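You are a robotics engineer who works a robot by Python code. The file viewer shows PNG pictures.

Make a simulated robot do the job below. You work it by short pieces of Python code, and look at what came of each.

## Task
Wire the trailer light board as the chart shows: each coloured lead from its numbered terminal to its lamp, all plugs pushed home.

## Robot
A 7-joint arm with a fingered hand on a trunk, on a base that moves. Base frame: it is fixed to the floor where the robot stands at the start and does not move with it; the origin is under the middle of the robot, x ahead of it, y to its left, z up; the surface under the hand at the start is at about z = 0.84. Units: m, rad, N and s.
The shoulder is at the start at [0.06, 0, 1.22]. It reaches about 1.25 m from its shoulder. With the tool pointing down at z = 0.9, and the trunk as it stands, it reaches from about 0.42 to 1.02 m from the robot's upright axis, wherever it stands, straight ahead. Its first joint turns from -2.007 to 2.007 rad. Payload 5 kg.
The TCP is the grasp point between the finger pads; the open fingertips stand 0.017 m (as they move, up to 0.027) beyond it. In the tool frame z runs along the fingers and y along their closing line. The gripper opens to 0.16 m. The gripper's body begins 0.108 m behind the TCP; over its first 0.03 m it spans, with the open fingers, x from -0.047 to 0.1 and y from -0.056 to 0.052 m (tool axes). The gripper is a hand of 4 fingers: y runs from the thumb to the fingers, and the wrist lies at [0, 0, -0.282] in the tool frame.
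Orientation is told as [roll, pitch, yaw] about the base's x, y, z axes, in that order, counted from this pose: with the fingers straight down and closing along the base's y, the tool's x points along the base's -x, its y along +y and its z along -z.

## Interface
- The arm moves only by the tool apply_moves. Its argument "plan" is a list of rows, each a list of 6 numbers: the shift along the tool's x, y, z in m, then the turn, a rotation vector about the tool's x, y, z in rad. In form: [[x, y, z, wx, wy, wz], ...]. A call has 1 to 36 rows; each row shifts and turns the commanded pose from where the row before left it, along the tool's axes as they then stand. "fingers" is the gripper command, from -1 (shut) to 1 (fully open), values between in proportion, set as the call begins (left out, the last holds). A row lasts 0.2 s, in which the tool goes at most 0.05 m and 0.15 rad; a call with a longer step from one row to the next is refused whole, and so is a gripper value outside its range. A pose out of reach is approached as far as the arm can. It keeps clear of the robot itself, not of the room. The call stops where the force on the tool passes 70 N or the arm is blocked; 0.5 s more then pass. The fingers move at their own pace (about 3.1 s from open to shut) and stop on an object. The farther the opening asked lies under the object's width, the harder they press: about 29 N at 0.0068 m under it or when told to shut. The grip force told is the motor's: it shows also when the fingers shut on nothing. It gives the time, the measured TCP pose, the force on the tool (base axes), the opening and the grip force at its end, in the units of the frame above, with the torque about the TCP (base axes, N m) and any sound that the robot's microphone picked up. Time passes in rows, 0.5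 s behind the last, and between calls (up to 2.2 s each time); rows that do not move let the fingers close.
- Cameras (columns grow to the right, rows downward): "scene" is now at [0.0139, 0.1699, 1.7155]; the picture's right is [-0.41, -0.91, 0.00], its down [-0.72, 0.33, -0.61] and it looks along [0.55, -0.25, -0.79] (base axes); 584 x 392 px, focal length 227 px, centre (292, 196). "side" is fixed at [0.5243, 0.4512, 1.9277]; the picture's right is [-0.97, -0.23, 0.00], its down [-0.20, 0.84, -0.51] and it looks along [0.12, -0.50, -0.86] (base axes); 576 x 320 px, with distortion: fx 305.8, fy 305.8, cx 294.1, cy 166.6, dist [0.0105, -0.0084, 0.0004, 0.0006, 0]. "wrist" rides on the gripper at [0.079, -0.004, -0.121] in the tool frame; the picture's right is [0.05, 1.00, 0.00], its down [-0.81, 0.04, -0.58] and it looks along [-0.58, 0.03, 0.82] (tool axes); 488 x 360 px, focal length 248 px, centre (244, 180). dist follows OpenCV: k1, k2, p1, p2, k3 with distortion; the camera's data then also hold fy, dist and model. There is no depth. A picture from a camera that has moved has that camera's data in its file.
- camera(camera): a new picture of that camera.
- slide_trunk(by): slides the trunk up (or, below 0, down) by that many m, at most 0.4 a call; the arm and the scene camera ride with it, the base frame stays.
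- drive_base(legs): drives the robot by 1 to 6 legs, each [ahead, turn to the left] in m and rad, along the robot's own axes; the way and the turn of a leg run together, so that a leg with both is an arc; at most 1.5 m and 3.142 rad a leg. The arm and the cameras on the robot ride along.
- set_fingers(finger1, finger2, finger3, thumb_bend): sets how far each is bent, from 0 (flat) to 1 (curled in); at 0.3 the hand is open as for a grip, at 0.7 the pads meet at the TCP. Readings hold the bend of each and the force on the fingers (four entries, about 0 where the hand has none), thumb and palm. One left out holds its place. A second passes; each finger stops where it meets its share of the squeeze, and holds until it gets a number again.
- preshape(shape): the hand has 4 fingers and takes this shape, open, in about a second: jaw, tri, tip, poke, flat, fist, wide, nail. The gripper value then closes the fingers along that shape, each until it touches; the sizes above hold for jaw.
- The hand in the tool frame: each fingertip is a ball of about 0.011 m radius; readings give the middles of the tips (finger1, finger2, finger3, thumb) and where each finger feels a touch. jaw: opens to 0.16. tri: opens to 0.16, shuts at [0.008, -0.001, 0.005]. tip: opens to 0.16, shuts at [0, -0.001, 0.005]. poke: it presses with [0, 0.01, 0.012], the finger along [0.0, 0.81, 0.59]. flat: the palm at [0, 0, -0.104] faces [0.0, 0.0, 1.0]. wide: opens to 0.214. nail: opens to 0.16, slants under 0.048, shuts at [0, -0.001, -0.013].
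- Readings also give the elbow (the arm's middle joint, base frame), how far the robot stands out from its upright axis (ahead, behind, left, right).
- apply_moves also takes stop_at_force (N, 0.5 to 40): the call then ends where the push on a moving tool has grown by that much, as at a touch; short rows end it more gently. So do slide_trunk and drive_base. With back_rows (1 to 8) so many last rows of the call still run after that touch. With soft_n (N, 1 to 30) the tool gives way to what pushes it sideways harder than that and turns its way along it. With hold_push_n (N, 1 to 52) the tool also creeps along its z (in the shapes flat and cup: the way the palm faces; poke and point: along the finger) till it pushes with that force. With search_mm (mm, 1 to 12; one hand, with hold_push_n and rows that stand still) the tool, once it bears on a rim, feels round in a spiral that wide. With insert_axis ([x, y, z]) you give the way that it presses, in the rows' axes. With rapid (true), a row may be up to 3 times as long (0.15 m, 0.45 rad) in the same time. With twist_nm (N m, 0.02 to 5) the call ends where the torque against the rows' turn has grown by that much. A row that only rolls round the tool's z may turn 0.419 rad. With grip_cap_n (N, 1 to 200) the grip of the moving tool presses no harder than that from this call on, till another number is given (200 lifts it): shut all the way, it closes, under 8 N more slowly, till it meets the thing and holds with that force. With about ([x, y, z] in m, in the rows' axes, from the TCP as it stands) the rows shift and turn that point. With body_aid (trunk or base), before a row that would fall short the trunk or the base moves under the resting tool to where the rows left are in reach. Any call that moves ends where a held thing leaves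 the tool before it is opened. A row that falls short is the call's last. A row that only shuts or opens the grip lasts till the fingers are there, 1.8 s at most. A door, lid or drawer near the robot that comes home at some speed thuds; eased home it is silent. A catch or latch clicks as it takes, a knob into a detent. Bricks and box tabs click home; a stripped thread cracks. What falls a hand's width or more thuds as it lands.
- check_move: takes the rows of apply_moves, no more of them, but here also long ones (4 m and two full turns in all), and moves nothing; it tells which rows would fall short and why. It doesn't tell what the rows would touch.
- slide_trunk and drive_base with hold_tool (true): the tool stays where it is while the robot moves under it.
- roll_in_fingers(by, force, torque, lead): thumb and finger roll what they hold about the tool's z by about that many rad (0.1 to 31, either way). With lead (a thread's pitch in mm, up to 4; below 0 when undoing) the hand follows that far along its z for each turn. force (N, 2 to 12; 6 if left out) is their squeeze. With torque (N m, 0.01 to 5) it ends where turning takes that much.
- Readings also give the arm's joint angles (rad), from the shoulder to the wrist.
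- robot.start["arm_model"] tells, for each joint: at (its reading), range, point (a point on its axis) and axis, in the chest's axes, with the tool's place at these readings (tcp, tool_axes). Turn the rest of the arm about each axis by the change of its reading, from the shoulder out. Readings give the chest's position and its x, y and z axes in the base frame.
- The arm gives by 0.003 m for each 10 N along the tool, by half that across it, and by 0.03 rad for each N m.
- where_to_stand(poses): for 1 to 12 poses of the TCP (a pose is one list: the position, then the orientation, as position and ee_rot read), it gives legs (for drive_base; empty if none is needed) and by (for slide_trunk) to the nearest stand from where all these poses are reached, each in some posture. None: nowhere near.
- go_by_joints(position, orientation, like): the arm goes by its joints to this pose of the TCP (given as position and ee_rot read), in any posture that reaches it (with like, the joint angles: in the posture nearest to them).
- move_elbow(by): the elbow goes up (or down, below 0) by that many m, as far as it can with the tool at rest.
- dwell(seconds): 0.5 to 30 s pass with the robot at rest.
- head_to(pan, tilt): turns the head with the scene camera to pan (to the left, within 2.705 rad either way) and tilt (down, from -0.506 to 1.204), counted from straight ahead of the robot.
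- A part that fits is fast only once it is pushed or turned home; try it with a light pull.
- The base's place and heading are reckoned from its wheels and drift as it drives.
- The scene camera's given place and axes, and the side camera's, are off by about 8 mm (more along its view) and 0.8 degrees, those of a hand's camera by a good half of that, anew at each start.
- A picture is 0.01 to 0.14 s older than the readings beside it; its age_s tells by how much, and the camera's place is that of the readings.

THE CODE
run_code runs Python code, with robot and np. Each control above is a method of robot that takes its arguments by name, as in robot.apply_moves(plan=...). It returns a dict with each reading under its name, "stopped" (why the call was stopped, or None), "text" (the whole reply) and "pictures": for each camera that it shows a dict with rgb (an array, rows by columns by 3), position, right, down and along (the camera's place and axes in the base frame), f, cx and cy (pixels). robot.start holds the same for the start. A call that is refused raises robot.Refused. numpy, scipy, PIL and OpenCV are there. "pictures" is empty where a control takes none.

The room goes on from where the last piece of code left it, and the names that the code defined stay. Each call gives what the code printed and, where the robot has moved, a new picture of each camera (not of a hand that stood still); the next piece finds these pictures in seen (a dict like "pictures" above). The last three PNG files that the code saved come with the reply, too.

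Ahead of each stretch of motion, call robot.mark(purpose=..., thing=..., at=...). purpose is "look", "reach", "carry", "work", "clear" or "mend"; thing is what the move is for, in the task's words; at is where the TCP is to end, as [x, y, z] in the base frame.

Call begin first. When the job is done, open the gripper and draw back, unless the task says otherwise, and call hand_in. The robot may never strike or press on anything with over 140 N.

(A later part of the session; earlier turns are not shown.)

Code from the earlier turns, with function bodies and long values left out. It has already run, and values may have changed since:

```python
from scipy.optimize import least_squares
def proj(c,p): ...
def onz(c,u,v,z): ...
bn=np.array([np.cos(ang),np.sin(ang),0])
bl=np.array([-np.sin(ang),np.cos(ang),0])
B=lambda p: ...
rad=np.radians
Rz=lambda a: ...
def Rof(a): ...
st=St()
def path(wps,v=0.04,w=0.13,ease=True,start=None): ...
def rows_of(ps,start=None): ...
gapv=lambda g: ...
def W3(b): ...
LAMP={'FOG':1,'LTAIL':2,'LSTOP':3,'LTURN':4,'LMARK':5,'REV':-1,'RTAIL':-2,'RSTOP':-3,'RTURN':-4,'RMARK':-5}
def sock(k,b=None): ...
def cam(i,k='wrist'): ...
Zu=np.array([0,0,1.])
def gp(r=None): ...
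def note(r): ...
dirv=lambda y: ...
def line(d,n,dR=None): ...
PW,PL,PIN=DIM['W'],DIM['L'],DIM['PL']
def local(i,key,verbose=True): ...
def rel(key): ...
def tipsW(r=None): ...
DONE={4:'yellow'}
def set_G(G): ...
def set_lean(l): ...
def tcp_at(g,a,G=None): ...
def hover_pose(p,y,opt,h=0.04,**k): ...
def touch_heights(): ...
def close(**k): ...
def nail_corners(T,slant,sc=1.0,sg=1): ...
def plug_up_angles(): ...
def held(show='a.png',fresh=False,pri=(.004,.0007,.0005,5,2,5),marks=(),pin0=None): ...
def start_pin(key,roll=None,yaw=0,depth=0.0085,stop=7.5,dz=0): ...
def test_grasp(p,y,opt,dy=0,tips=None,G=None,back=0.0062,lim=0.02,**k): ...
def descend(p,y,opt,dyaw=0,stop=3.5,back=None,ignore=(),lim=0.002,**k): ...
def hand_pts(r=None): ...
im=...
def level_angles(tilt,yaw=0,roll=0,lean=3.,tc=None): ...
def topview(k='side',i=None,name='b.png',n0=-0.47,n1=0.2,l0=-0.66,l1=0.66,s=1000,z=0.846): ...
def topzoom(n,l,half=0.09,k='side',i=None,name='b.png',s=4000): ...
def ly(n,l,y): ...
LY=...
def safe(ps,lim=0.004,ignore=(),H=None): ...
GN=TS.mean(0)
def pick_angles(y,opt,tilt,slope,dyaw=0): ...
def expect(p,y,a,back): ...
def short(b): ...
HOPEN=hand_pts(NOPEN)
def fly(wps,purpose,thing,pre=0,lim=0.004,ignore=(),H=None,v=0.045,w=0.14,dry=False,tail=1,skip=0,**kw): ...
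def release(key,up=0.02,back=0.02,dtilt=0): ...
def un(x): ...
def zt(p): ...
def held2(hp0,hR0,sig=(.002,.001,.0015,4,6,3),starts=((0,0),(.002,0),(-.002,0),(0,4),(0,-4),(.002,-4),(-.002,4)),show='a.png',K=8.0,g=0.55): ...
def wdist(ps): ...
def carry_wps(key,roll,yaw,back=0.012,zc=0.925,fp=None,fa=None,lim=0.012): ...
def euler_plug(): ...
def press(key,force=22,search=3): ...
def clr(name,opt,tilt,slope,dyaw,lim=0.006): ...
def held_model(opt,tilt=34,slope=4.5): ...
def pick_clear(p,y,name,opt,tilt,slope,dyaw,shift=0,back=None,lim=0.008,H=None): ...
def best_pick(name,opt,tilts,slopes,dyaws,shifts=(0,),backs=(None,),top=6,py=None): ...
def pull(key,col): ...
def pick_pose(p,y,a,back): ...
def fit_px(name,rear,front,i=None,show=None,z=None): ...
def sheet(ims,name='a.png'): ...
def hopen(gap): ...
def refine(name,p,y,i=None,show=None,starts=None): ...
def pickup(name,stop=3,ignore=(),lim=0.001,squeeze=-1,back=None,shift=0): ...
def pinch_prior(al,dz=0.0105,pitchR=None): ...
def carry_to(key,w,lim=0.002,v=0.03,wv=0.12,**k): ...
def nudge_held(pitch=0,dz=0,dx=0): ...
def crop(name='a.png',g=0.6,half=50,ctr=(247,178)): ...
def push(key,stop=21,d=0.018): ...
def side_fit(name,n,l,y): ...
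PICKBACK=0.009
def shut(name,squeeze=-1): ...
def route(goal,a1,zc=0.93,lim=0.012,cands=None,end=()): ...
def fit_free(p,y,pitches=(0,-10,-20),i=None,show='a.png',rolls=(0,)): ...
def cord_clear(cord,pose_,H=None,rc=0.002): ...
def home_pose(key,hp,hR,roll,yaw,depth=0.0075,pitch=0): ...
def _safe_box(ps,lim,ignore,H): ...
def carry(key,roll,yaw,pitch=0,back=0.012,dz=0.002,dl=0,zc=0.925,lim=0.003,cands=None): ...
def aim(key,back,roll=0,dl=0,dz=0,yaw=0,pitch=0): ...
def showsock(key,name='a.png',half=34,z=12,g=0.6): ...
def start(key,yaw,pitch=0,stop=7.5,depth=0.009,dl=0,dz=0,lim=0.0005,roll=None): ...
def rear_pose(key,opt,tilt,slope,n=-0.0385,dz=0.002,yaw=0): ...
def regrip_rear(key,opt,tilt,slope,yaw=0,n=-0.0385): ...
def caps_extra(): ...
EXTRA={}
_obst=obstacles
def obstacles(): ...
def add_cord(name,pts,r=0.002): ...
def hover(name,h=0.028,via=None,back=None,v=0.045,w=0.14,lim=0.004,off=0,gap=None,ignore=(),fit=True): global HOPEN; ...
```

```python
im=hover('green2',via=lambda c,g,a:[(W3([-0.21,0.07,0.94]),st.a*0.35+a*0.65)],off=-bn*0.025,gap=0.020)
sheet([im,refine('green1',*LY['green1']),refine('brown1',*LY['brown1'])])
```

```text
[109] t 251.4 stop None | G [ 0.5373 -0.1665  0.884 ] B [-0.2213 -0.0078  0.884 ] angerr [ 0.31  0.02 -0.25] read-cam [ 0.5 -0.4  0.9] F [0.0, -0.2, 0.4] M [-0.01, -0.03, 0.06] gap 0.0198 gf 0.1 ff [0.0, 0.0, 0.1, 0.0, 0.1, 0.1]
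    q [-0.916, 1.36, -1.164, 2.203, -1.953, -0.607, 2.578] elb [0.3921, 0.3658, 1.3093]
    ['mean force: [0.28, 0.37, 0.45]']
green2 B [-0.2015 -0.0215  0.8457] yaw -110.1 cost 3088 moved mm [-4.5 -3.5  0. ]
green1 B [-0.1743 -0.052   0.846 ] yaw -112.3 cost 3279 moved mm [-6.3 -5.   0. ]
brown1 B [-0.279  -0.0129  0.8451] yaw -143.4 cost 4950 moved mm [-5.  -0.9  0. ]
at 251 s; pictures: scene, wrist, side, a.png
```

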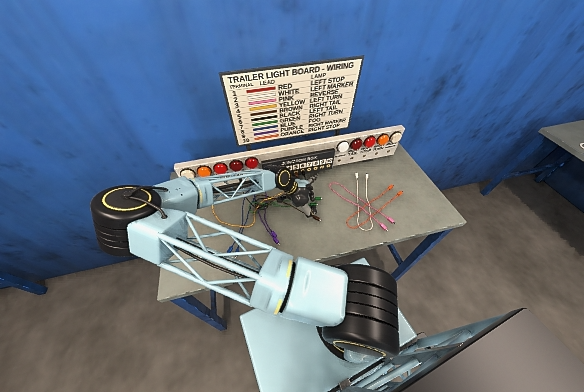

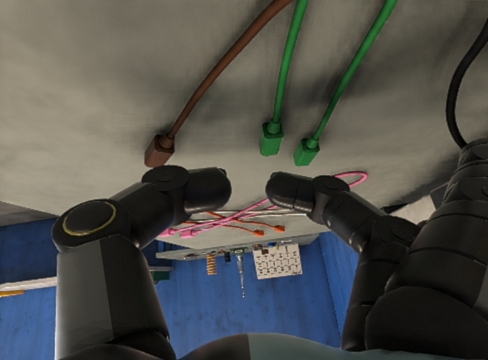

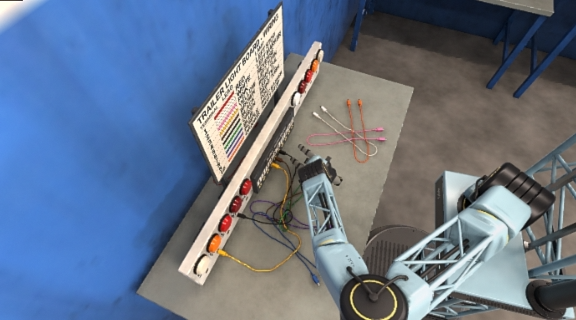

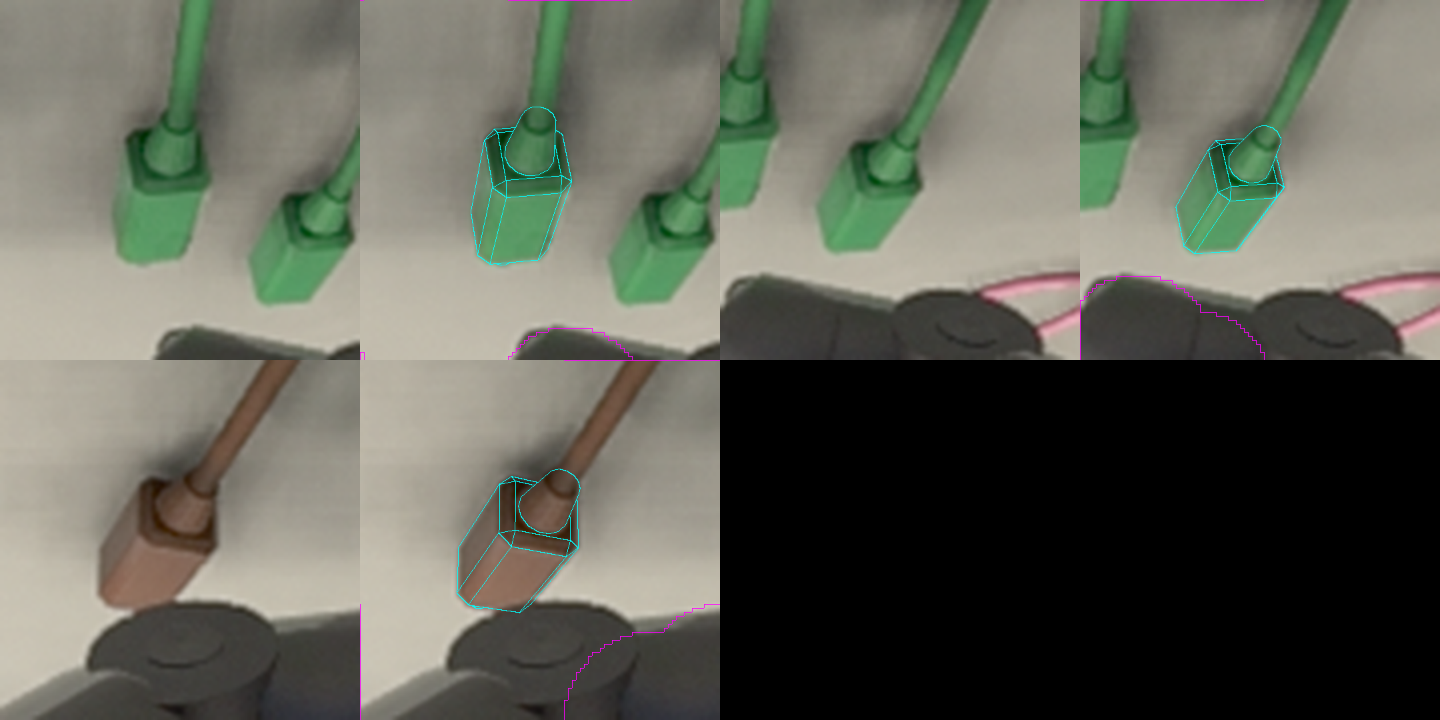

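```python
c=cam(st.i)
def cord_px(name,px,z=0.8415):
    c=cam(st.i); add_cord(name,[B(onz(c,u,v,zz if zz else z)) for u,v,zz in [(q+(0,))[:3] for q in px]])
cord_px('g1c',[(316,136,0.8455),(335,100,0.8435),(365,48),(392,2)]); cord_px('b1c',[(172,133,0.845),(198,93,0.843),(235,48),(280,5)])
for k in [k for k in EXTRA if k.startswith('cord')]: del EXTRA[k]
best_pick('green2','A',(34,),(4,5.5),(-12,-8,-4,0,4,8),(0,-0.001,0.001),(0.007,0.010),top=8)
```

```text
(0.0023, 34, 4, 0, 0.001, 0.01, {'f1-table': 4.7, 'f2-green1': 5.5, 'f2-g1c0': 2.3, 'th-brown1': 4.7, 'th-b1c0': 5.8, 'th2-brown1': 2.5, 'th2-b1c0': 2.8})
(0.0022, 34, 4, -4, 0, 0.007, {'f1-table': 4.7, 'f2-green1': 2.6, 'f2-g1c0': 2.2, 'th-brown1': 4.0, 'th-b1c0': 5.1, 'th2-brown1': 2.5, 'th2-b1c0': 2.5})
(0.0022, 34, 4, -4, 0.001, 0.01, {'f1-table': 4.7, 'f2-green1': 4.2, 'f2-g1c0': 2.2, 'th-brown1': 5.5, 'th-b1c0': 4.5, 'th2-brown1': 4.0, 'th2-b1c0': 2.3})
(0.0021, 34, 5.5, -4, 0.001, 0.007, {'f2-green1': 2.6, 'f2-g1c0': 3.2, 'th-brown1': 4.7, 'th-b1c0': 5.6, 'th2-brown1': 2.4, 'th2-b1c0': 2.1})
(0.002, 34, 4, -4, 0.001, 0.007, {'f1-table': 4.7, 'f2-green1': 2.0, 'f2-g1c0': 2.0, 'th-brown1': 4.9, 'th-b1c0': 5.9, 'th2-brown1': 3.1, 'th2-b1c0': 3.0})
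(0.0019, 34, 4, -8, 0.001, 0.01, {'f1-table': 4.7, 'f2-green1': 3.1, 'f2-g1c0': 2.1, 'th-brown1': 6.8, 'th-b1c0': 3.4, 'th2-brown1': 5.3, 'th2-b1c0': 1.9})
(0.0018, 34, 4, -4, 0, 0.01, {'f1-table': 4.7, 'f2-green1': 4.8, 'f2-g1c0': 2.4, 'th-brown1': 4.6, 'th-b1c0': 3.7, 'th2-brown1': 3.1, 'th2-b1c0': 1.8})
(0.0018, 34, 4, 0, 0, 0.01, {'f1-table': 4.7, 'f2-green1': 6.0, 'f2-g1c0': 2.5, 'th-brown1': 3.7, 'th-b1c0': 5.0, 'th2-brown1': 1.8, 'th2-b1c0': 2.4})
at 251 s; pictures: none, as the robot has not moved
```

```python
def pickup(name,stop=3,ignore=(),lim=0.001,squeeze=-1,back=None,shift=0,mid=False,hm=0.016):
    p,y=LY[name]; set_G(GN); a=pick_angles(y,**st.pick); ign=(name,'th-table','f2-table','th2-table')+tuple(ignore)
    gf=lambda p,y:pick_pose(p,y,a,back or PICKBACK)+shift*dirv(y+st.pick['dyaw']+90); g=gf(p,y)
    robot.mark(purpose='reach',thing=st.thing,at=[float(x) for x in g-Rof(a)@GN])
    if mid:
        ps=path([(g+Zu*hm,a)],0.012,0.06); bad=safe(ps,0.002,ign+tuple(EXTRA),HOPEN)
        if bad: print('NOT MOVED',bad); raise SystemExit
        r=robot.apply_moves(plan=rows_of(ps)+[[0.]*6]); st.a=np.array(a); note(r); refine(name,p,y,show='b.png'); p2,y2=LY[name]
        if np.linalg.norm(p2-p)>0.005 or abs(y2-y)>7: print('FIT MOVED MUCH'); raise SystemExit
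        p=p2; LY[name]=(p,y); g=gf(p,y)
    wps=[(g+Zu*0.018,a)] if gp()[2]>g[2]+0.022 else [(g+Zu*0.012,a)]
    ps=path(wps+[(g+Zu*0.004,a)],0.012,0.06,ease=False); n=len(ps)
    ps+=[(ps[-1][0]-[0,0,0.0013*j],ps[-1][1]) for j in range(1,11)]
    bad=safe(ps[:n+3],lim,ign,HOPEN)
    if bad: print('NOT MOVED',bad); raise SystemExit
    r=robot.apply_moves(plan=rows_of(ps),stop_at_force=stop); st.a=np.array(a); note(r)
    th=(tipsW()[:,2]-zt(p)); d=gp()-g
    print('   tip heights mm',(th*1e3).round(1),'touch z',touch_heights(),'zt',round(zt(p),4),'off along,across mm',round(d@dirv(y)*1e3,1),round(d@dirv(y+90)*1e3,1))
    if not r['stopped'] or th[3]>0.017: print('NOT CLOSED'); crop(); raise SystemExit
    shut(name,squeeze)
st.pick=dict(opt='A',tilt=34,slope=4.5,dyaw=-3)
pickup('green2',back=0.009,shift=0.0005,mid=True,lim=0.0)
```

```text
[110] t 252.9 stop None | G [ 0.5563 -0.1748  0.8685] B [-0.2012 -0.0128  0.8685] angerr [ 0.24 -0.29  0.38] read-cam [-0.3  1.5 -0. ] F [-1.5, 1.0, 1.2] M [-0.05, -0.17, 0.08] gap 0.0199 gf 0.0 ff [0.0, 0.0, 0.0, 0.0, 0.1, 0.0]
    q [-0.881, 1.398, -1.159, 2.14, -1.96, -0.63, 2.609] elb [0.4053, 0.3547, 1.2899]
green2 B [-0.2029 -0.0219  0.8457] yaw -110.5 cost 2750 moved mm [-1.3 -0.4  0. ]
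[111] t 254.6 stop stopped in row 5: the force on the tool changed by as much as was asked; the commanded pose now lies on the row's line, as far along as the tool got | G [ 0.5577 -0.1746  0.8554] B [-0.1998 -0.0123  0.8554] angerr [-0.18 -0.52 -0.04] read-cam [-0.5 -0.1  1.8] F [-1.7, 0.1, -0.1] M [-0.06, -0.1, 0.04] gap 0.0195 gf 0.2 ff [0.0, 0.1, 0.0, 0.0, 0.4, 0.0]
    q [-0.878, 1.419, -1.141, 2.133, -1.941, -0.62, 2.621] elb [0.4076, 0.3555, 1.2788]
    ['touch: [-, -, -, [0.0074, -0.024, -0.0024]]', "stopped in row 5: the force on the tool changed by as much as was asked; the commanded pose now lies on the row's line, as far along as the tool got"]
   tip heights mm [26.1 18.9 53.3 13.2] touch z [None, None, None, 0.8395] zt 0.8392 off along,across mm -1.0 0.8
[112] t 257.2 stop None | G [ 0.5589 -0.1748  0.8579] B [-0.1986 -0.0123  0.8579] angerr [-0.3   0.03 -0.21] read-cam [-1.6  2.1  1.2] F [1.1, 0.5, 6.1] M [0.02, -0.07, 0.03] gap 0.1287 gf 26.4 ff [0.0, 28.4, 0.0, 0.1, 25.0, 0.0]
    q [-0.881, 1.426, -1.15, 2.126, -1.957, -0.637, 2.637] elb [0.4078, 0.3573, 1.2768]
    ['mean force: [1.57, 0.81, 5.29]', 'touch: [-, [0.0001, 0.0042, -0.0039], -, [0.0023, -0.0081, -0.004]]']
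   tips [-0.0001, 0.0122, -0.0115] [-0.0001, -0.0169, -0.0129] behind centre mm 9.8
held: shift mm [-1.  -0.1 -0.2] rot [-0.3  0.8  0.2] cost 3193 [3715, 3713, 3717, 4826, 3717] tips mid in plug mm [-8.8 -1.2 10.5]
   plug roll,pitch,yaw [   4.3    0.8 -113. ] pinch square to -113.1
at 257 s; pictures: scene, wrist, side, b.png, a.png
```

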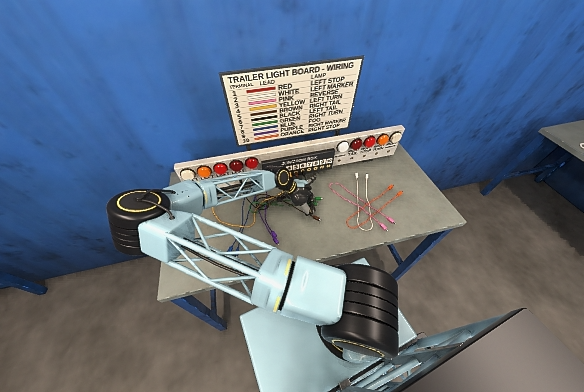

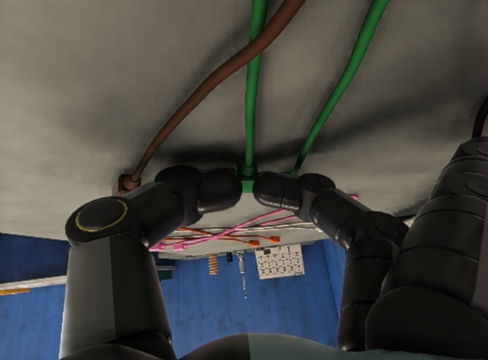

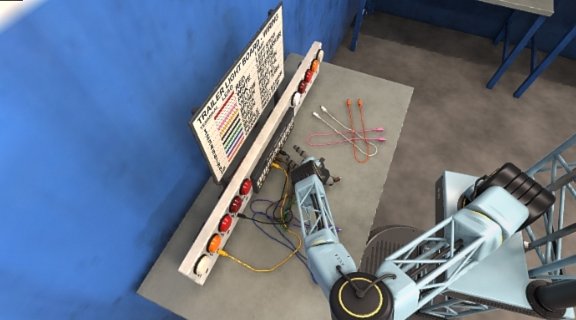

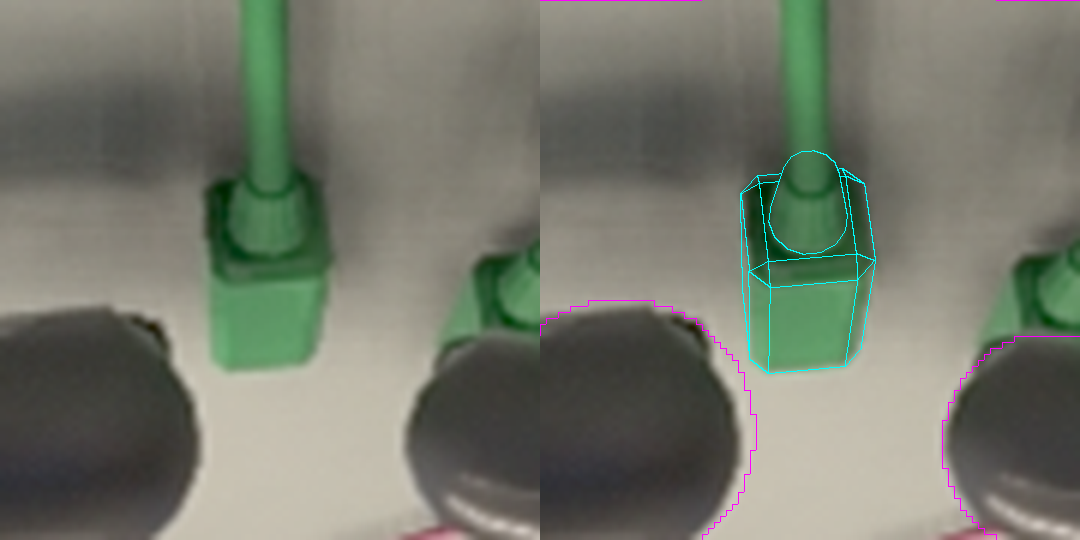

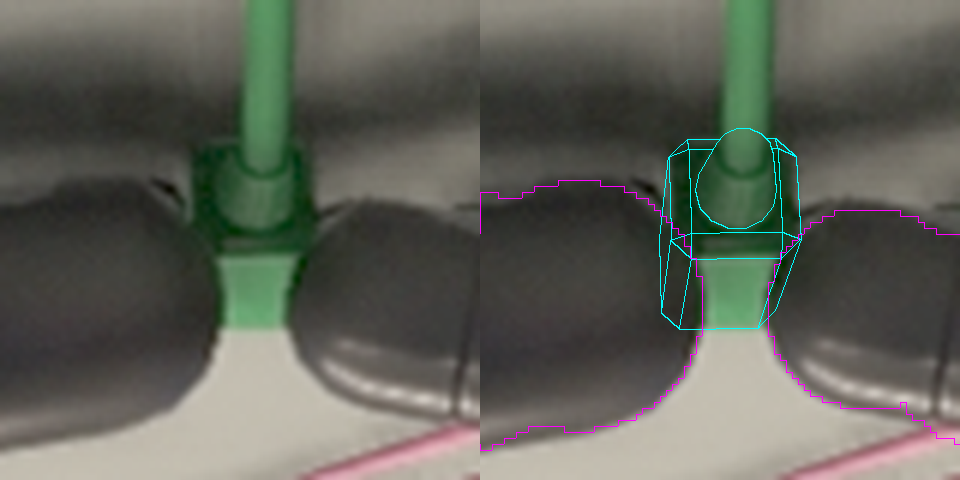

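```python
EXTRA.clear()
def route(goal,a1,zc=0.93,lim=0.012,cands=None,end=(),lift=None):
    cur=gp(); best=None; d=goal-cur; nrm=np.cross(Zu,d); nrm[2]=0; nrm/=np.linalg.norm(nrm); nrm*=np.sign(nrm@bn+1e-9); lift=Zu*0.025 if lift is None else lift
    for fp,fa,bow in cands or [(fp,fa,bow) for bow in (0,0.04,-0.04,0.08) for fp,fa in ((.5,.5),(.5,.35),(.5,.65),(.65,.35),(.35,.65),(.7,.25),(.3,.75))]:
        m=cur+d*fp+nrm*bow; m[2]=zc
        w=[(cur+lift,st.a.copy()),(m,st.a*(1-fa)+a1*fa)]+list(end)+[(goal,a1)]
        ps=path(w,0.045,0.14); bad=safe(ps[3:-3],lim); wd=wdist(ps)
        sc=min([v[0] for v in bad.values()]+[lim])/lim+min(0,wd-0.39)*40
        if best is None or sc>best[0]+1e-6: best=(sc,w,(fp,fa,bow),wd,bad)
        if sc>=1: break
    print('via',best[2],'wrist dist',round(best[3],3),short(best[4])); return best[1]
def carry(key,roll,yaw,pitch=0,back=0.012,dz=0.002,dl=0,zc=0.925,lim=0.003,cands=None,lift=None):
    g,a=aim(key,back,roll=roll,yaw=yaw,pitch=pitch,dz=dz,dl=dl)
    w=route(g,a,zc=zc,end=[(g-bn*0.022+Zu*0.005,a)],cands=cands,lift=lift)
    carry_to(key,w,lim=lim,v=0.04,wv=0.13)
def carry_to(key,w,lim=0.002,v=0.03,wv=0.12,**k):
    fly(w,'carry',st.thing,skip=2,v=v,w=wv,tail=2,lim=lim,**k)
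    local(st.i,key); held2(st.hp,st.hR,sig=(.0012,.0005,.001,3,3 if st.a[1]>0 else 1.2,1.2),K=12,show=None); rel(key); showsock(key,z=9)
print([short(safe([home_pose(7,st.hp,st.hR,16,yaw,depth=0.0115)],0.008)) for yaw in (3,4.5)])
carry(7,16,4,lift=Zu*0.022-bn*0.02)
```

```text
[{'f3-jbox': -1.7, 'th-jbox': 7.5, 'th2-jbox': 7.1}, {'f3-jbox': 1.2, 'th-jbox': 6.9, 'th2-jbox': 5.9}]
via (0.5, 0.65, 0) wrist dist 0.416 {}
[113] t 261.6 stop None | G [ 0.7107 -0.2378  0.8932] B [-0.0382 -0.0485  0.8932] angerr [ 0.06  0.4  -0.08] read-cam [ 0.6  0.1 -0.3] F [-1.4, 0.1, 0.9] M [0.0, 0.02, 0.02] gap 0.1297 gf 24.7 ff [0.0, 25.3, 0.0, 0.0, 23.8, 0.0]
    q [-0.386, 1.546, -1.318, 2.087, -0.867, -1.705, 0.005] elb [0.5374, 0.1498, 1.2196]
    ['mean force: [0.32, -0.23, -0.36]', 'touch: [-, [0.0007, 0.0056, -0.0044], -, [0.0009, -0.0084, -0.0032]]']
rings [3, 6] socket offset n,l,z mm [-1.8 -1.   1.9]
held: shift mm [-0.2 -0.1 -0.7] rot [ 0.3 -1.1  0. ] cost 2060 [2280, 2282, 2282, 2282, 2284, 2278, 2289] tips mid in plug mm [-8.5 -1.  11.3]
pin tip from 7: n -14.5 l 3.5 z -3.4 mm; roll,pitch,yaw [16.3 -0.6  3.6]
at 262 s; pictures: scene, wrist, side, a.png
```

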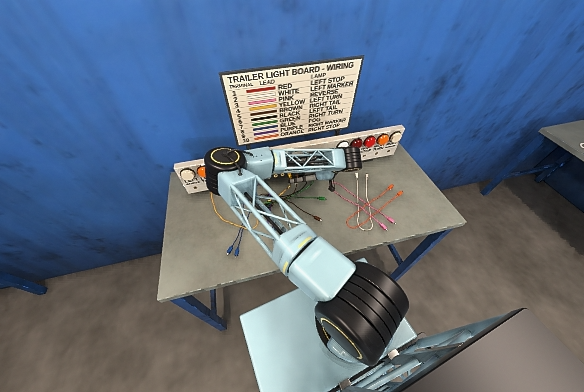

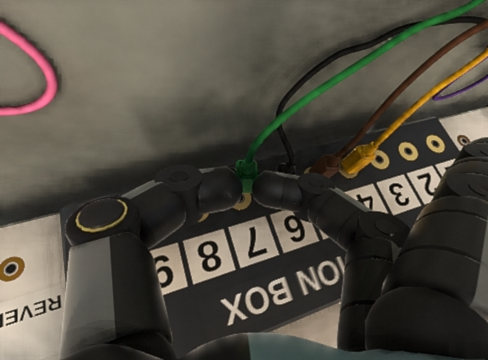

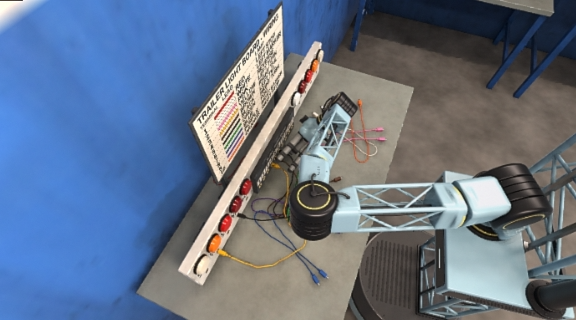

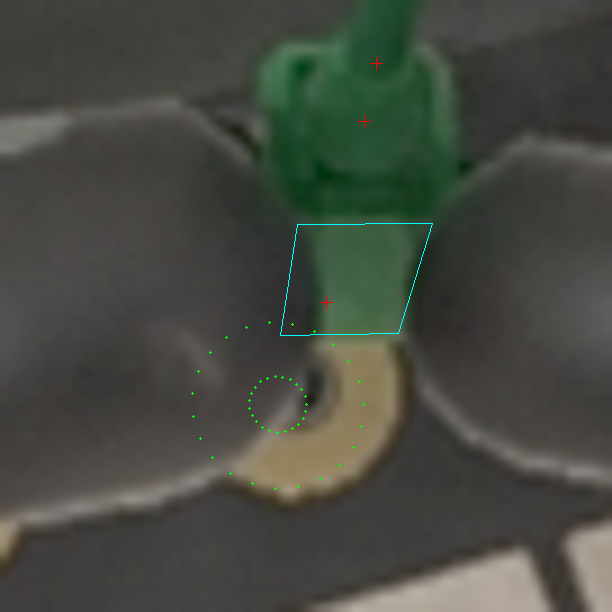

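```python
from scipy.ndimage import map_coordinates
def arc_fit(key,i=None,R=None,verbose=True,c0=(0,0)):
    c=cam(st.i if i is None else i); im=c['rgb'].astype(float); s=sock(key); term=isinstance(key,int)
    gold=(im[...,0]-im[...,2])/(im.sum(-1)/3+25); val=im.sum(-1)/3; ctr=np.array(c0,float)
    R0r=R or (RT if term else RL)
    for it in range(4):
        pts=[]; rs=np.arange(-0.0035,0.0036,0.0001)+R0r
        for t in np.linspace(0,2*np.pi,72,endpoint=False):
            w=s+(ctr[0]+rs[:,None]*np.cos(t))*bl+(ctr[1]+rs[:,None]*np.sin(t))*Zu; uv=proj(c,w)-PXO
            if uv.min()<1 or uv[:,0].max()>486 or uv[:,1].max()>358: continue
            col=np.stack([map_coordinates(im[...,k],uv.T[::-1],order=1) for k in range(3)],1); g=(col[:,0]-col[:,2])/(col.mean(1)+25)
            j=int(np.argmax(g[:45])); cin=col[j]; cout=col[min(j+30,70):min(j+36,71)].mean(0); gout=(cout[0]-cout[2])/(cout.mean()+25)
            if g[j]<0.28 or gout>g[j]*0.55 or not(0.68<cin[1]/cin[0]<0.95): continue
            e=cin-cout; f=(col-cout)@e/(e@e); k=j+int(np.argmax(f[j:]<0.5))
            if k<=j or k>=70: continue
            r_=rs[k-1]+(f[k-1]-0.5)/(f[k-1]-f[k])*0.0001; pts.append((ctr+r_*np.array([np.cos(t),np.sin(t)]),cout.mean()))
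        if len(pts)<8:
            if verbose: print('   arc: too few points',len(pts))
            return None
        P=np.array([p for p,_ in pts]); f=lambda x:(np.linalg.norm(P-x[:2],axis=1)-(x[2] if R is False else R0r))
        x=least_squares(lambda x:np.r_[f(x)/0.0002,x[:2]/0.003,(x[2]-R0r)/0.01],np.r_[ctr,R0r],loss='cauchy',f_scale=1.5).x; ctr=x[:2]
    inl=np.abs(f(x))<0.0004
    if verbose: print('   arc',key,'l,z mm',(ctr*1e3).round(1),'R',round(x[2]*1e3,2),'inliers',inl.sum(),'of',len(P))
    return ctr,inl.sum()
RT,RL=0.0092,0.0082; PXO=0.5
for i,keys in ((80,[1,2,3,9]),(78,[1,2,9]),(113,[1,2,7,'REV']),(107,[1,2,'LSTOP']),(101,[1,'LTAIL']),(70,['LSTOP','LMARK'])):
    for k in keys: print(i,end=''); arc_fit(k,i,R=False)
```

```text
80   arc: too few points 0
80   arc: too few points 2
80   arc: too few points 7
80   arc 9 l,z mm [-1.  -0.5] R 9.63 inliers 20 of 20
78   arc: too few points 0
78   arc: too few points 1
78   arc 9 l,z mm [-1.   0.2] R 9.72 inliers 36 of 36
113   arc: too few points 0
113   arc: too few points 0
113   arc 7 l,z mm [1.  0.9] R 9.14 inliers 15 of 19
113   arc REV l,z mm [0.3 0.3] R 8.36 inliers 33 of 33
107   arc 1 l,z mm [ 0.4 -1.2] R 9.7 inliers 12 of 12
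107   arc: too few points 4
107   arc LSTOP l,z mm [ 0.7 -1.3] R 8.14 inliers 42 of 47
101   arc 1 l,z mm [-0.7  0.4] R 9.74 inliers 25 of 25
101   arc LTAIL l,z mm [0.5 0.6] R 8.32 inliers 26 of 26
70   arc LSTOP l,z mm [0.5 1. ] R 8.24 inliers 71 of 72
70   arc LMARK l,z mm [-0.6  0.9] R 8.23 inliers 71 of 72
at 262 s; pictures: none, as the robot has not moved
```

```python
RT,RL=0.0097,0.00825
def local(i,key,verbose=True):
    res=arc_fit(key,i,verbose=verbose) if key not in DONE else None
    if res and res[1]>=10: st.soff=res[0][0]*bl+res[0][1]*Zu; return
    acc=[]
    for k in list(range(1,11))+list(LAMP):
        if k in DONE or k==key or np.linalg.norm(sock(k)-sock(key))>0.15: continue
        r_=arc_fit(k,i,verbose=False)
        if r_ and r_[1]>=20: acc.append(r_[0])
    d=np.mean(acc,0) if acc else np.zeros(2); st.soff=d[0]*bl+d[1]*Zu
    if verbose: print('   socket offset from',len(acc),'neighbours',(d*1e3).round(1))
local(st.i,7); rel(7); showsock(7,z=9)
```

```text
   arc 7 l,z mm [0.9 0.3] R 9.7 inliers 13 of 14
pin tip from 7: n -16.2 l 1.7 z -1.8 mm; roll,pitch,yaw [16.3 -0.6  3.6]
at 262 s; pictures: a.png
```

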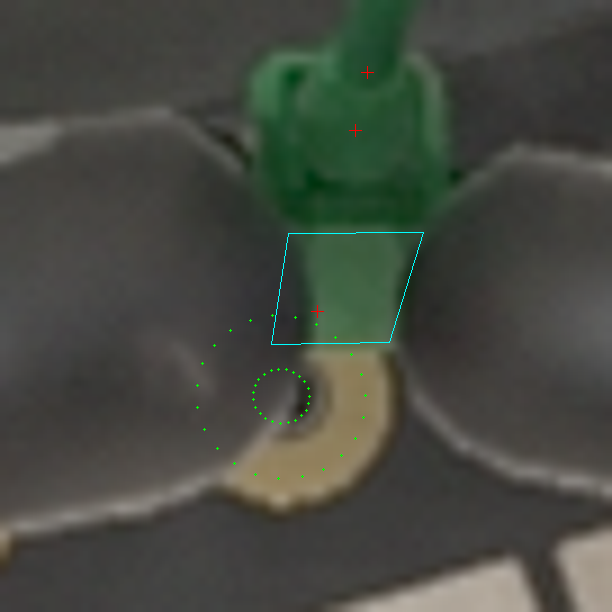

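```python
def insert(key,col,yaw,pitch=0,dl=0,dz=0,need=0.003,stop=22,roll=None):
    d=start(key,yaw,pitch=pitch,dl=dl,dz=dz,roll=roll)
    if d[0]<need: print('PIN NOT IN FOR SURE'); raise SystemExit
    if not push(key,stop): raise SystemExit
    pull(key,col); topview()
insert(7,'green',4,dl=0.0003,dz=0.0003)
```

```text
[114] t 263.8 stop stopped in row 8: the force on the tool changed by as much as was asked; the commanded pose now lies on the row's line, as far along as the tool got | G [ 0.7277 -0.2443  0.895 ] B [-0.0204 -0.052   0.895 ] angerr [ 0.03 -0.2   0.18] read-cam [-0.7 -0.1  1. ] F [-1.9, 1.2, -0.1] M [0.01, 0.01, 0.02] gap 0.1294 gf 24.8 ff [0.0, 25.4, 0.0, 0.0, 24.3, 0.1]
    q [-0.368, 1.539, -1.325, 2.039, -0.888, -1.689, 0.028] elb [0.5419, 0.141, 1.2259]
    ['touch: [-, [0.001, 0.0048, -0.0018], -, [0.0001, -0.0087, -0.0014]]', "stopped in row 8: the force on the tool changed by as much as was asked; the commanded pose now lies on the row's line, as far along as the tool got"]
   arc 7 l,z mm [-0.5 -0.6] R 9.7 inliers 6 of 9
   socket offset from 0 neighbours [0. 0.]
pin tip from 7: n 1.7 l -1.0 z 0.4 mm; roll,pitch,yaw [16.3 -0.2  4.2]
PIN NOT IN FOR SURE
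Traceback (most recent call last):
  File "code157", line 6, in <module>
    insert(7,'green',4,dl=0.0003,dz=0.0003)
    ~~~~~~^^^^^^^^^^^^^^^^^^^^^^^^^^^^^^^^^
  File "code157", line 3, in insert
    if d[0]<need: print('PIN NOT IN FOR SURE'); raise SystemExit
                                                ^^^^^^^^^^^^^^^^
SystemExit
at 264 s; pictures: scene, wrist, side, a.png
```

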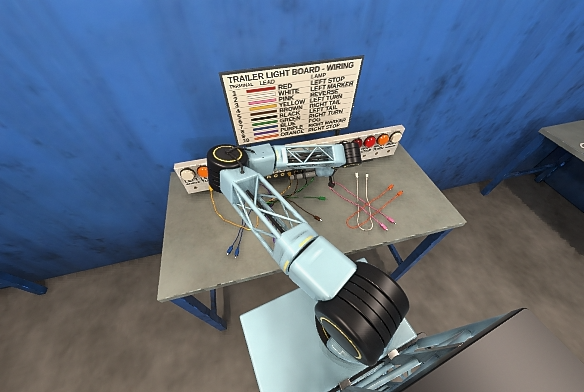

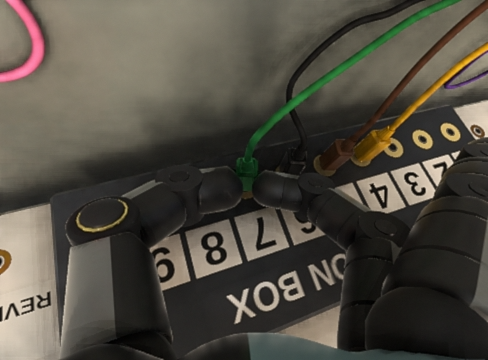

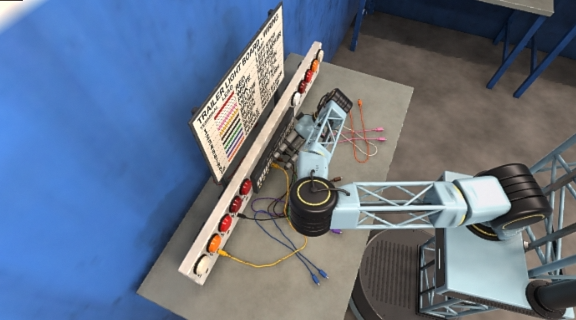

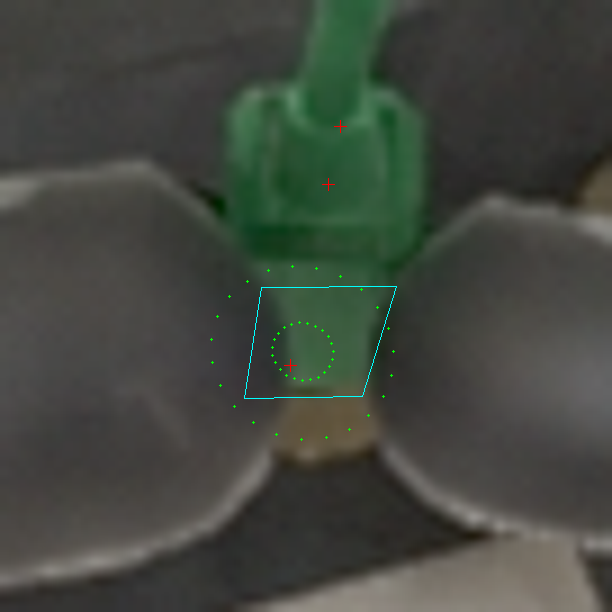

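```python
r=press(7,22,3); crop()
```

```text
[115] t 280.7 stop None | G [ 0.7284 -0.2438  0.8955] B [-0.0198 -0.0514  0.8955] angerr [ 0.08 -0.1  -0.01] read-cam [-0.3  0.1 -0.7] F [-8.7, -3.6, -0.9] M [0.06, 0.0, -0.17] gap 0.1295 gf 28.7 ff [0.0, 26.4, 0.1, 0.1, 30.9, 0.0]
    q [-0.363, 1.504, -1.3, 2.039, -0.911, -1.653, 0.012] elb [0.5417, 0.1361, 1.2429]
    ['mean force: [-5.11, 1.04, 0.2]', 'touch: [-, [0.0021, 0.0046, -0.0016], -, [-0.0009, -0.0081, -0.0007]]', 'the tool went since the first touch: [0.001, 0.0009, -0.0007]']
   moved n,l,z mm [0.6 0.6 0.5]
   arc 7 l,z mm [0.2 0.4] R 9.7 inliers 10 of 11
pin tip from 7: n 2.3 l -0.6 z 0.5 mm; roll,pitch,yaw [16.4 -0.1  4. ]
at 281 s; pictures: scene, wrist, side, a.png
```

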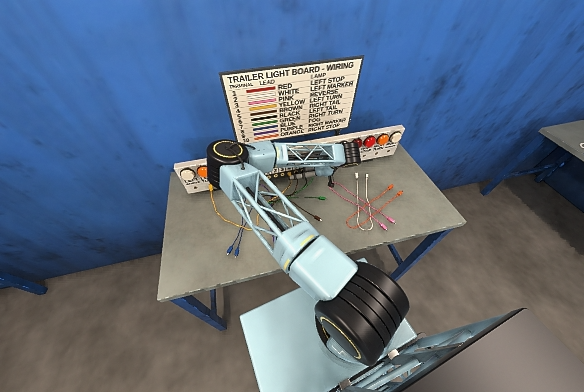

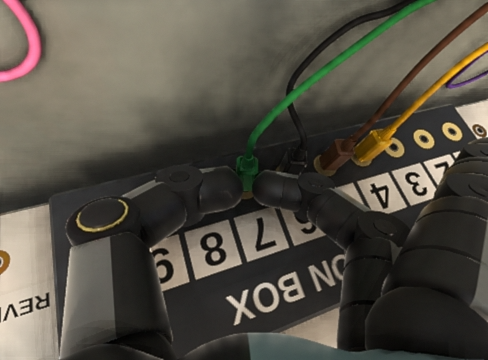

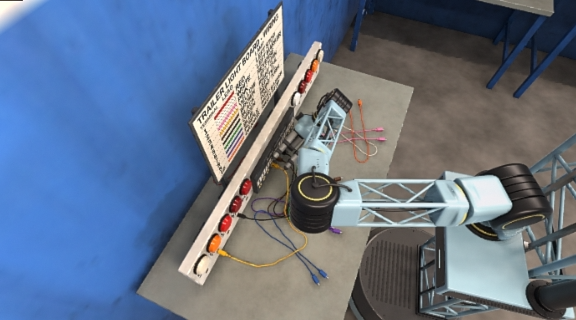

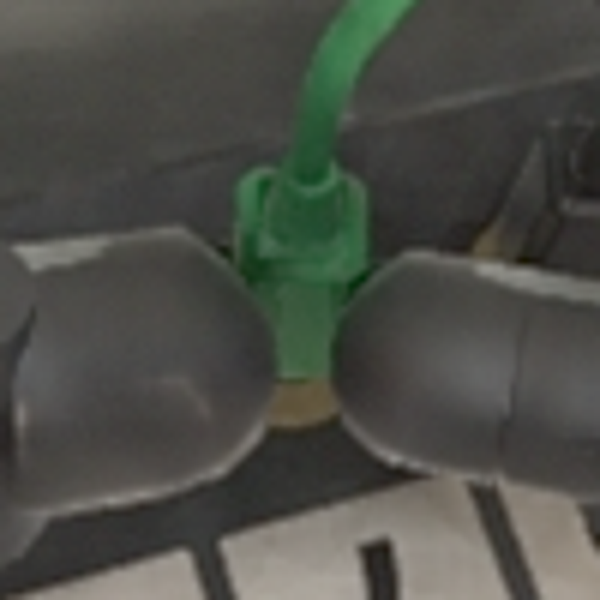

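```python
g0=gp(); r=robot.apply_moves(plan=line(bn*0.015+Zu*0.001+bl*0.0005,7)+[[0.]*6],stop_at_force=15); note(r)
dd=gp()-g0; print('   moved n,l,z mm',(np.array([dd@bn,dd@bl,dd[2]])*1e3).round(1)); crop()
```

```text
[116] t 282.8 stop stopped in row 8: the force on the tool changed by as much as was asked; the commanded pose now lies on the row's line, as far along as the tool got | G [ 0.7375 -0.2467  0.8971] B [-0.0103 -0.0526  0.8971] angerr [ 0.13 -0.12  0.02] read-cam [1.6 1.6 0.4] F [-3.3, -0.7, 1.6] M [-0.04, -0.01, -0.01] gap 0.1291 gf 27.7 ff [0.0, 27.6, 0.3, 0.1, 27.0, 0.0]
    q [-0.356, 1.497, -1.299, 2.014, -0.916, -1.641, 0.023] elb [0.5416, 0.1338, 1.2444]
    ['touch: [-, [0.0032, 0.0057, -0.0009], -, [0.001, -0.0064, -0.0012]]', 'heard: snap', "stopped in row 8: the force on the tool changed by as much as was asked; the commanded pose now lies on the row's line, as far along as the tool got"]
   moved n,l,z mm [ 9.5 -1.3  1.6]
at 283 s; pictures: scene, wrist, side, a.png
```

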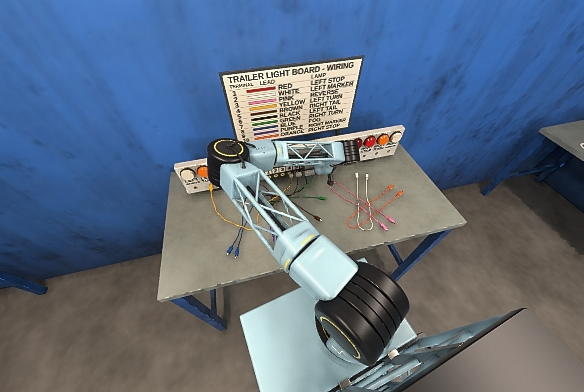

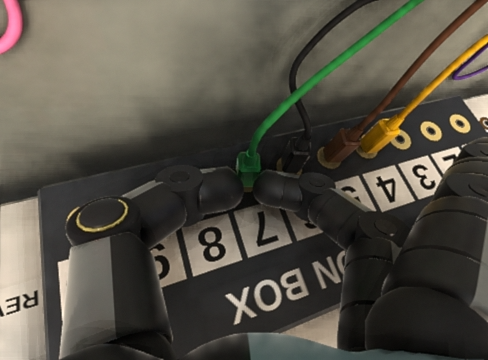

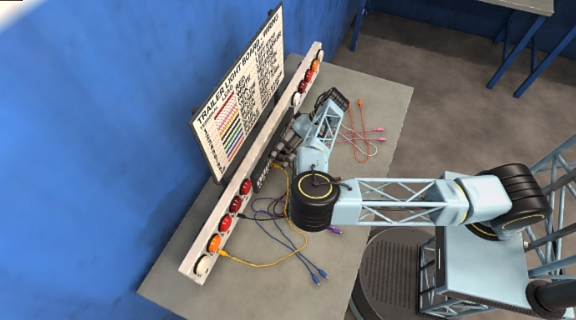

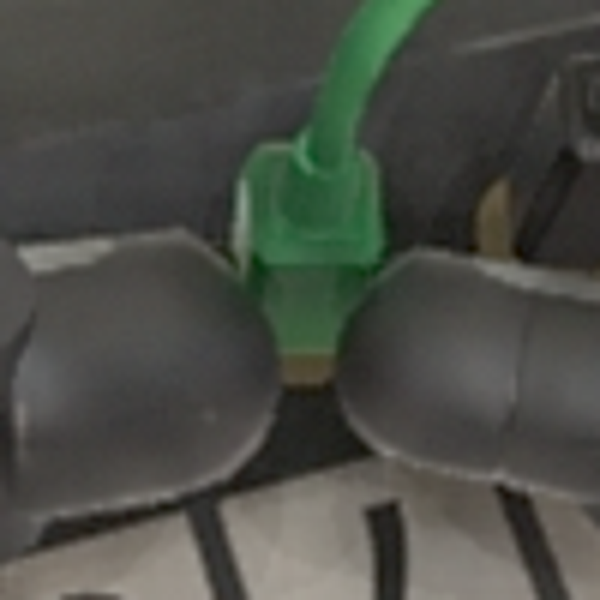

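```python
pull(7,'green'); release(7,up=0.025,back=0.025); HOPEN=hand_pts(); topview()
```

```text
[117] t 283.7 stop None | G [ 0.7379 -0.2443  0.8953] B [-0.0104 -0.0502  0.8953] angerr [ 0.28 -0.48  0.35] read-cam [-1.2 -0.2  1.2] F [8.0, -3.1, 2.8] M [0.06, -0.21, 0.11] gap 0.1291 gf 25.2 ff [0.0, 23.7, 1.8, 0.0, 24.4, 0.0]
    q [-0.354, 1.497, -1.295, 2.019, -0.911, -1.648, 0.012] elb [0.5431, 0.1347, 1.2441]
    ['mean force: [6.91, -2.42, 2.87]', 'touch: [-, [0.0031, 0.0065, -0.0006], [-0.0382, 0.1226, -0.009], [0.0011, -0.0069, -0.0009]]']
   pull N 8.4 hand came back mm 0.1
[118] t 286.6 stop None | G [ 0.6797 -0.2402  0.9321] B [-0.0684 -0.0561  0.9321] angerr [-0.25  0.59 -0.  ] read-cam [-1.   1.2  0.7] F [-0.2, 0.6, -0.1] M [0.0, -0.03, -0.03] gap 0.0225 gf 0.1 ff [0.0, 0.0, 0.0, 0.0, 0.0, 0.0]
    q [-0.38, 1.47, -1.34, 2.087, -0.967, -1.679, 0.002] elb [0.5375, 0.1435, 1.2575]
at 287 s; pictures: scene, wrist, side, b.png
```

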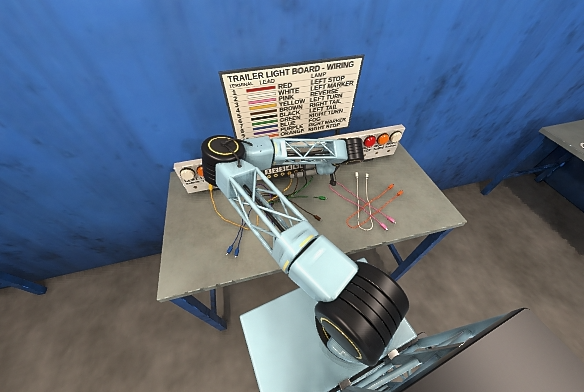

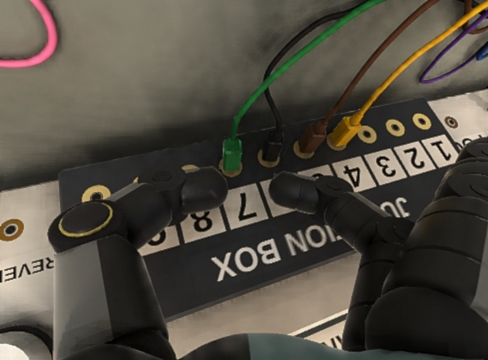

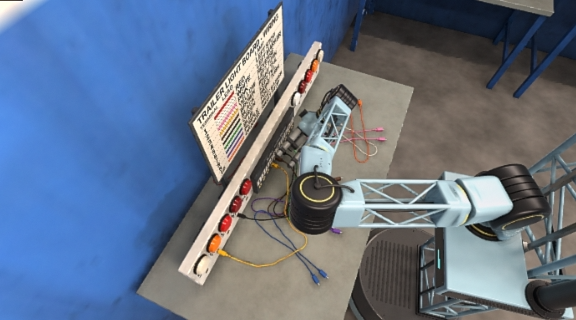

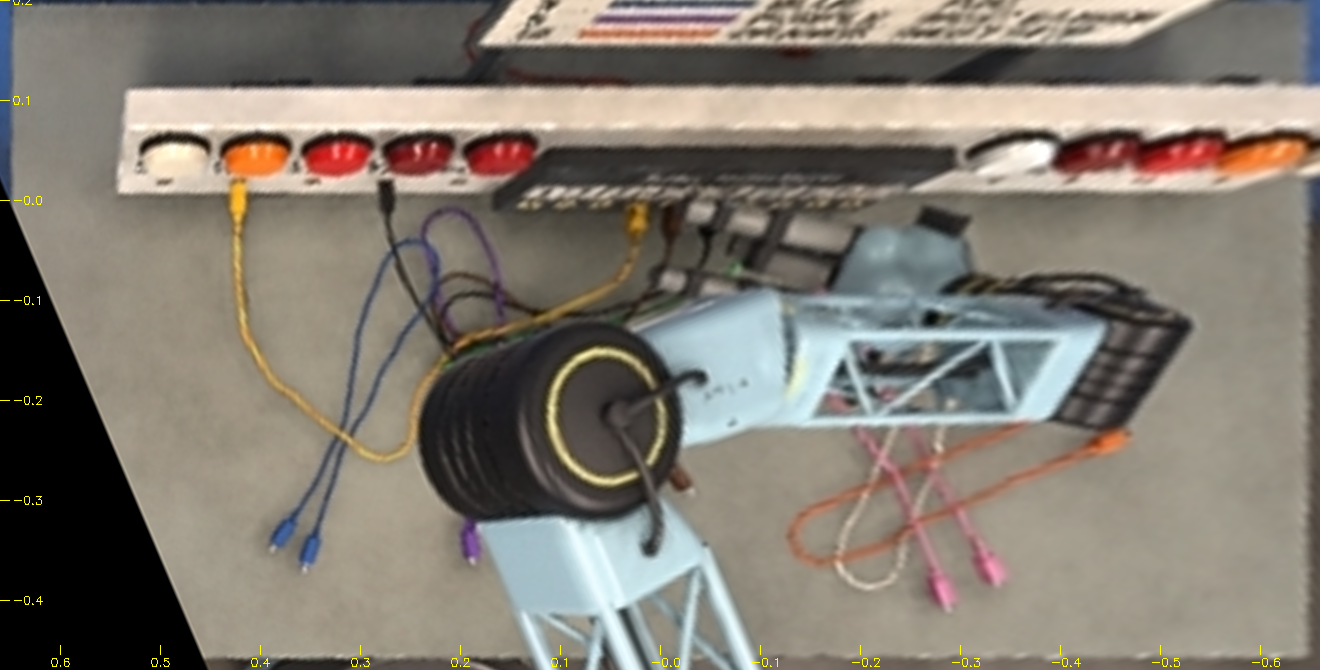

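```python
H20=hopen(0.019); keep=HOPEN; HOPEN=H20
print('blue2 A'); best_pick('blue2','A',(34,),(4,6,8),(-30,-20,0,10,20,25,30,35),(0,-0.001),(0.006,0.010,0.012),top=8)
HOPEN=keep
```

```text
blue2 A
(0.0006, 34, 8, -30, -0.001, 0.006, {'f2-blue1': 0.6})
(0.0003, 34, 8, -30, 0, 0.006, {'f2-blue1': 0.3})
(0.0001, 34, 8, -30, -0.001, 0.01, {'f2-blue1': 0.1})
(-0.0, 34, 8, -30, -0.001, 0.012, {'f2-blue1': -0.0})
(-0.0001, 34, 8, -30, 0, 0.01, {'f2-blue1': -0.1})
(-0.0001, 34, 8, 35, -0.001, 0.012, {'f2-blue1': -0.1})
(-0.0003, 34, 8, 35, 0, 0.012, {'f2-blue1': -0.3})
(-0.0004, 34, 8, -30, 0, 0.012, {'f2-blue1': -0.4})
at 287 s; pictures: none, as the robot has not moved
```

```python
def plug_sd(w,p,R):
    q=(w-p)@R; e=np.abs(q)-np.array([PL/2,0.0065,0.0065])+0.002
    d=np.linalg.norm(np.maximum(e,0),axis=1)+np.minimum(e.max(1),0)-0.002
    for x0,x1,r in ((-PL/2-0.007,-PL/2,0.0035),(PL/2,PL/2+PIN-0.0023,0.0023)):
        d=np.minimum(d,np.sqrt((q[:,0]-np.clip(q[:,0],x0,x1))**2+q[:,1]**2+q[:,2]**2)-r)
    return d
def safe(ps,lim=0.004,ignore=(),H=None):
    H=H or hand_pts(); bad=_safe_box(ps,lim,ignore,H)
    C={f'plug{k}':(sock(k),sock(k)-bn*0.034,0.0078) for k in DONE}; C.update(EXTRA)
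    for i,(p,R) in enumerate(ps):
        for n,h in H.items():
            w=p+h[:,:3]@R.T
            for k in list(C)+list(LY):
                key=f'{n}-{k}'
                if k in ignore or key in ignore: continue
                if k in C:
                    a,b,rr=C[k]; t=np.clip((w-a)@(b-a)/((b-a)@(b-a)),0,1); d=(np.linalg.norm(w-a-t[:,None]*(b-a),axis=1)-h[:,3]-rr).min()
                else:
                    if np.linalg.norm(w-LY[k][0],axis=1).min()>0.11: continue
                    d=(plug_sd(w,LY[k][0],Rz(rad(LY[k][1])))-h[:,3]).min()
                if d<lim and d<bad.get(key,(9,))[0]: bad[key]=(round(float(d),4),i)
    return bad
keep=HOPEN; HOPEN=H20
print('blue2 A'); best_pick('blue2','A',(34,),(4.5,6.5),(-30,-20,0,15,20,25,30),(0,),(0.006,0.010,0.012),top=10)
HOPEN=keep
```

```text
blue2 A
(0.0005, 34, 6.5, 30, 0, 0.012, {'f2-blue1': 0.5})
(0.0002, 34, 6.5, 30, 0, 0.01, {'f2-blue1': 0.2})
(-0.0002, 34, 6.5, 25, 0, 0.01, {'f2-blue1': -0.2})
(-0.0002, 34, 6.5, 25, 0, 0.012, {'f2-blue1': -0.2})
(-0.0006, 34, 4.5, 30, 0, 0.012, {'f1-table': 5.5, 'f2-blue1': -0.6})
(-0.0006, 34, 6.5, 20, 0, 0.012, {'f2-blue1': -0.6})
(-0.0009, 34, 4.5, 30, 0, 0.01, {'f1-table': 5.5, 'f2-blue1': -0.9})
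(-0.0009, 34, 6.5, 30, 0, 0.006, {'f2-blue1': -0.9})
(-0.001, 34, 6.5, -30, 0, 0.006, {'f2-blue1': -1.0})
(-0.0013, 34, 6.5, 15, 0, 0.012, {'f2-blue1': -1.3})
at 287 s; pictures: none, as the robot has not moved
```

```python
def route2(goal,a1,zc=0.94,lim=0.015,H=None,end=()):
    cur=gp(); best=None; d=goal-cur; nrm=np.cross(Zu,d); nrm[2]=0; nrm/=np.linalg.norm(nrm); nrm*=np.sign(nrm@bn+1e-9)
    for bow in (0,0.04,-0.04,-0.08,0.08):
      for fp,fa in ((.5,.5),(.5,.35),(.5,.65),(.65,.35),(.35,.65),(.7,.25),(.3,.75)):
        m=cur+d*fp+nrm*bow; m[2]=zc
        w=[(m,st.a*(1-fa)+a1*fa)]+list(end)+[(goal,a1)]
        ps=path(w,0.045,0.14); bad=safe(ps[1:-2],lim,tuple(EXTRA),H or HOPEN); wd=wdist(ps)
        sc=min([v[0] for v in bad.values()]+[lim])/lim+min(0,wd-0.39)*40
        if best is None or sc>best[0]+1e-6: best=(sc,w,(fp,fa,bow),wd,bad)
        if sc>=1: break
      if best[0]>=1: break
    print('via',best[2],'wrist dist',round(best[3],3),short(best[4])); return best[1]
def hover(name,h=0.028,wrap=0,back=None,v=0.045,w=0.14,lim=0.004,off=0,gap=None,ignore=(),fit=True,zc=0.94,dry=False):
    global HOPEN
    p,y=LY[name]; LY[name]=(p,y+wrap); y+=wrap; set_G(GN); a=pick_angles(y,**st.pick); g=pick_pose(p,y,a,back or PICKBACK)+Zu*h+off
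    print('tool yaw',st.a[0].round(),'->',a[0].round()); wps=route2(g,a,zc=zc); kw={}
    if gap: kw['fingers']=gapv(gap)
    fly(wps,'reach',st.thing,H=HOPEN,tail=2,v=v,w=w,lim=lim,ignore=tuple(EXTRA)+tuple(ignore),dry=dry,**kw); HOPEN=hand_pts()
    if fit and not dry: return refine(name,*LY[name],show='a.png')
st.thing="blue lead's first plug"; st.pick=dict(opt='A',tilt=34,slope=6.5,dyaw=27)
im=hover('blue2',wrap=-360,gap=0.019,h=0.022); sheet([im,refine('blue1',*LY['blue1'])])
```

```text
tool yaw -5.0 -> -197.0
via (0.5, 0.35, 0) wrist dist 0.412 {}
[119] t 292.9 stop None | G [0.4976 0.2258 0.8761] B [-0.3274  0.372   0.8761] angerr [ 0.02 -0.33 -0.17] read-cam [0.6 2.  1.8] F [-0.3, -0.4, 0.4] M [0.0, 0.02, 0.01] gap 0.0185 gf 0.0 ff [0.0, 0.1, 0.1, 0.1, 0.0, 0.0]
    q [-0.508, 0.89, -0.19, 1.857, 0.41, 1.045, 1.909] elb [0.426, 0.193, 1.5001]
    ['mean force: [0.36, 0.03, -0.06]']
blue2 B [-0.3349  0.3774  0.8454] yaw -224.2 cost 11144 moved mm [-0. -0.  0.]
blue1 B [-0.3522  0.3506  0.8451] yaw 151.9 cost 6620 moved mm [ 0.  -0.2  0. ]
at 293 s; pictures: scene, wrist, side, a.png
```

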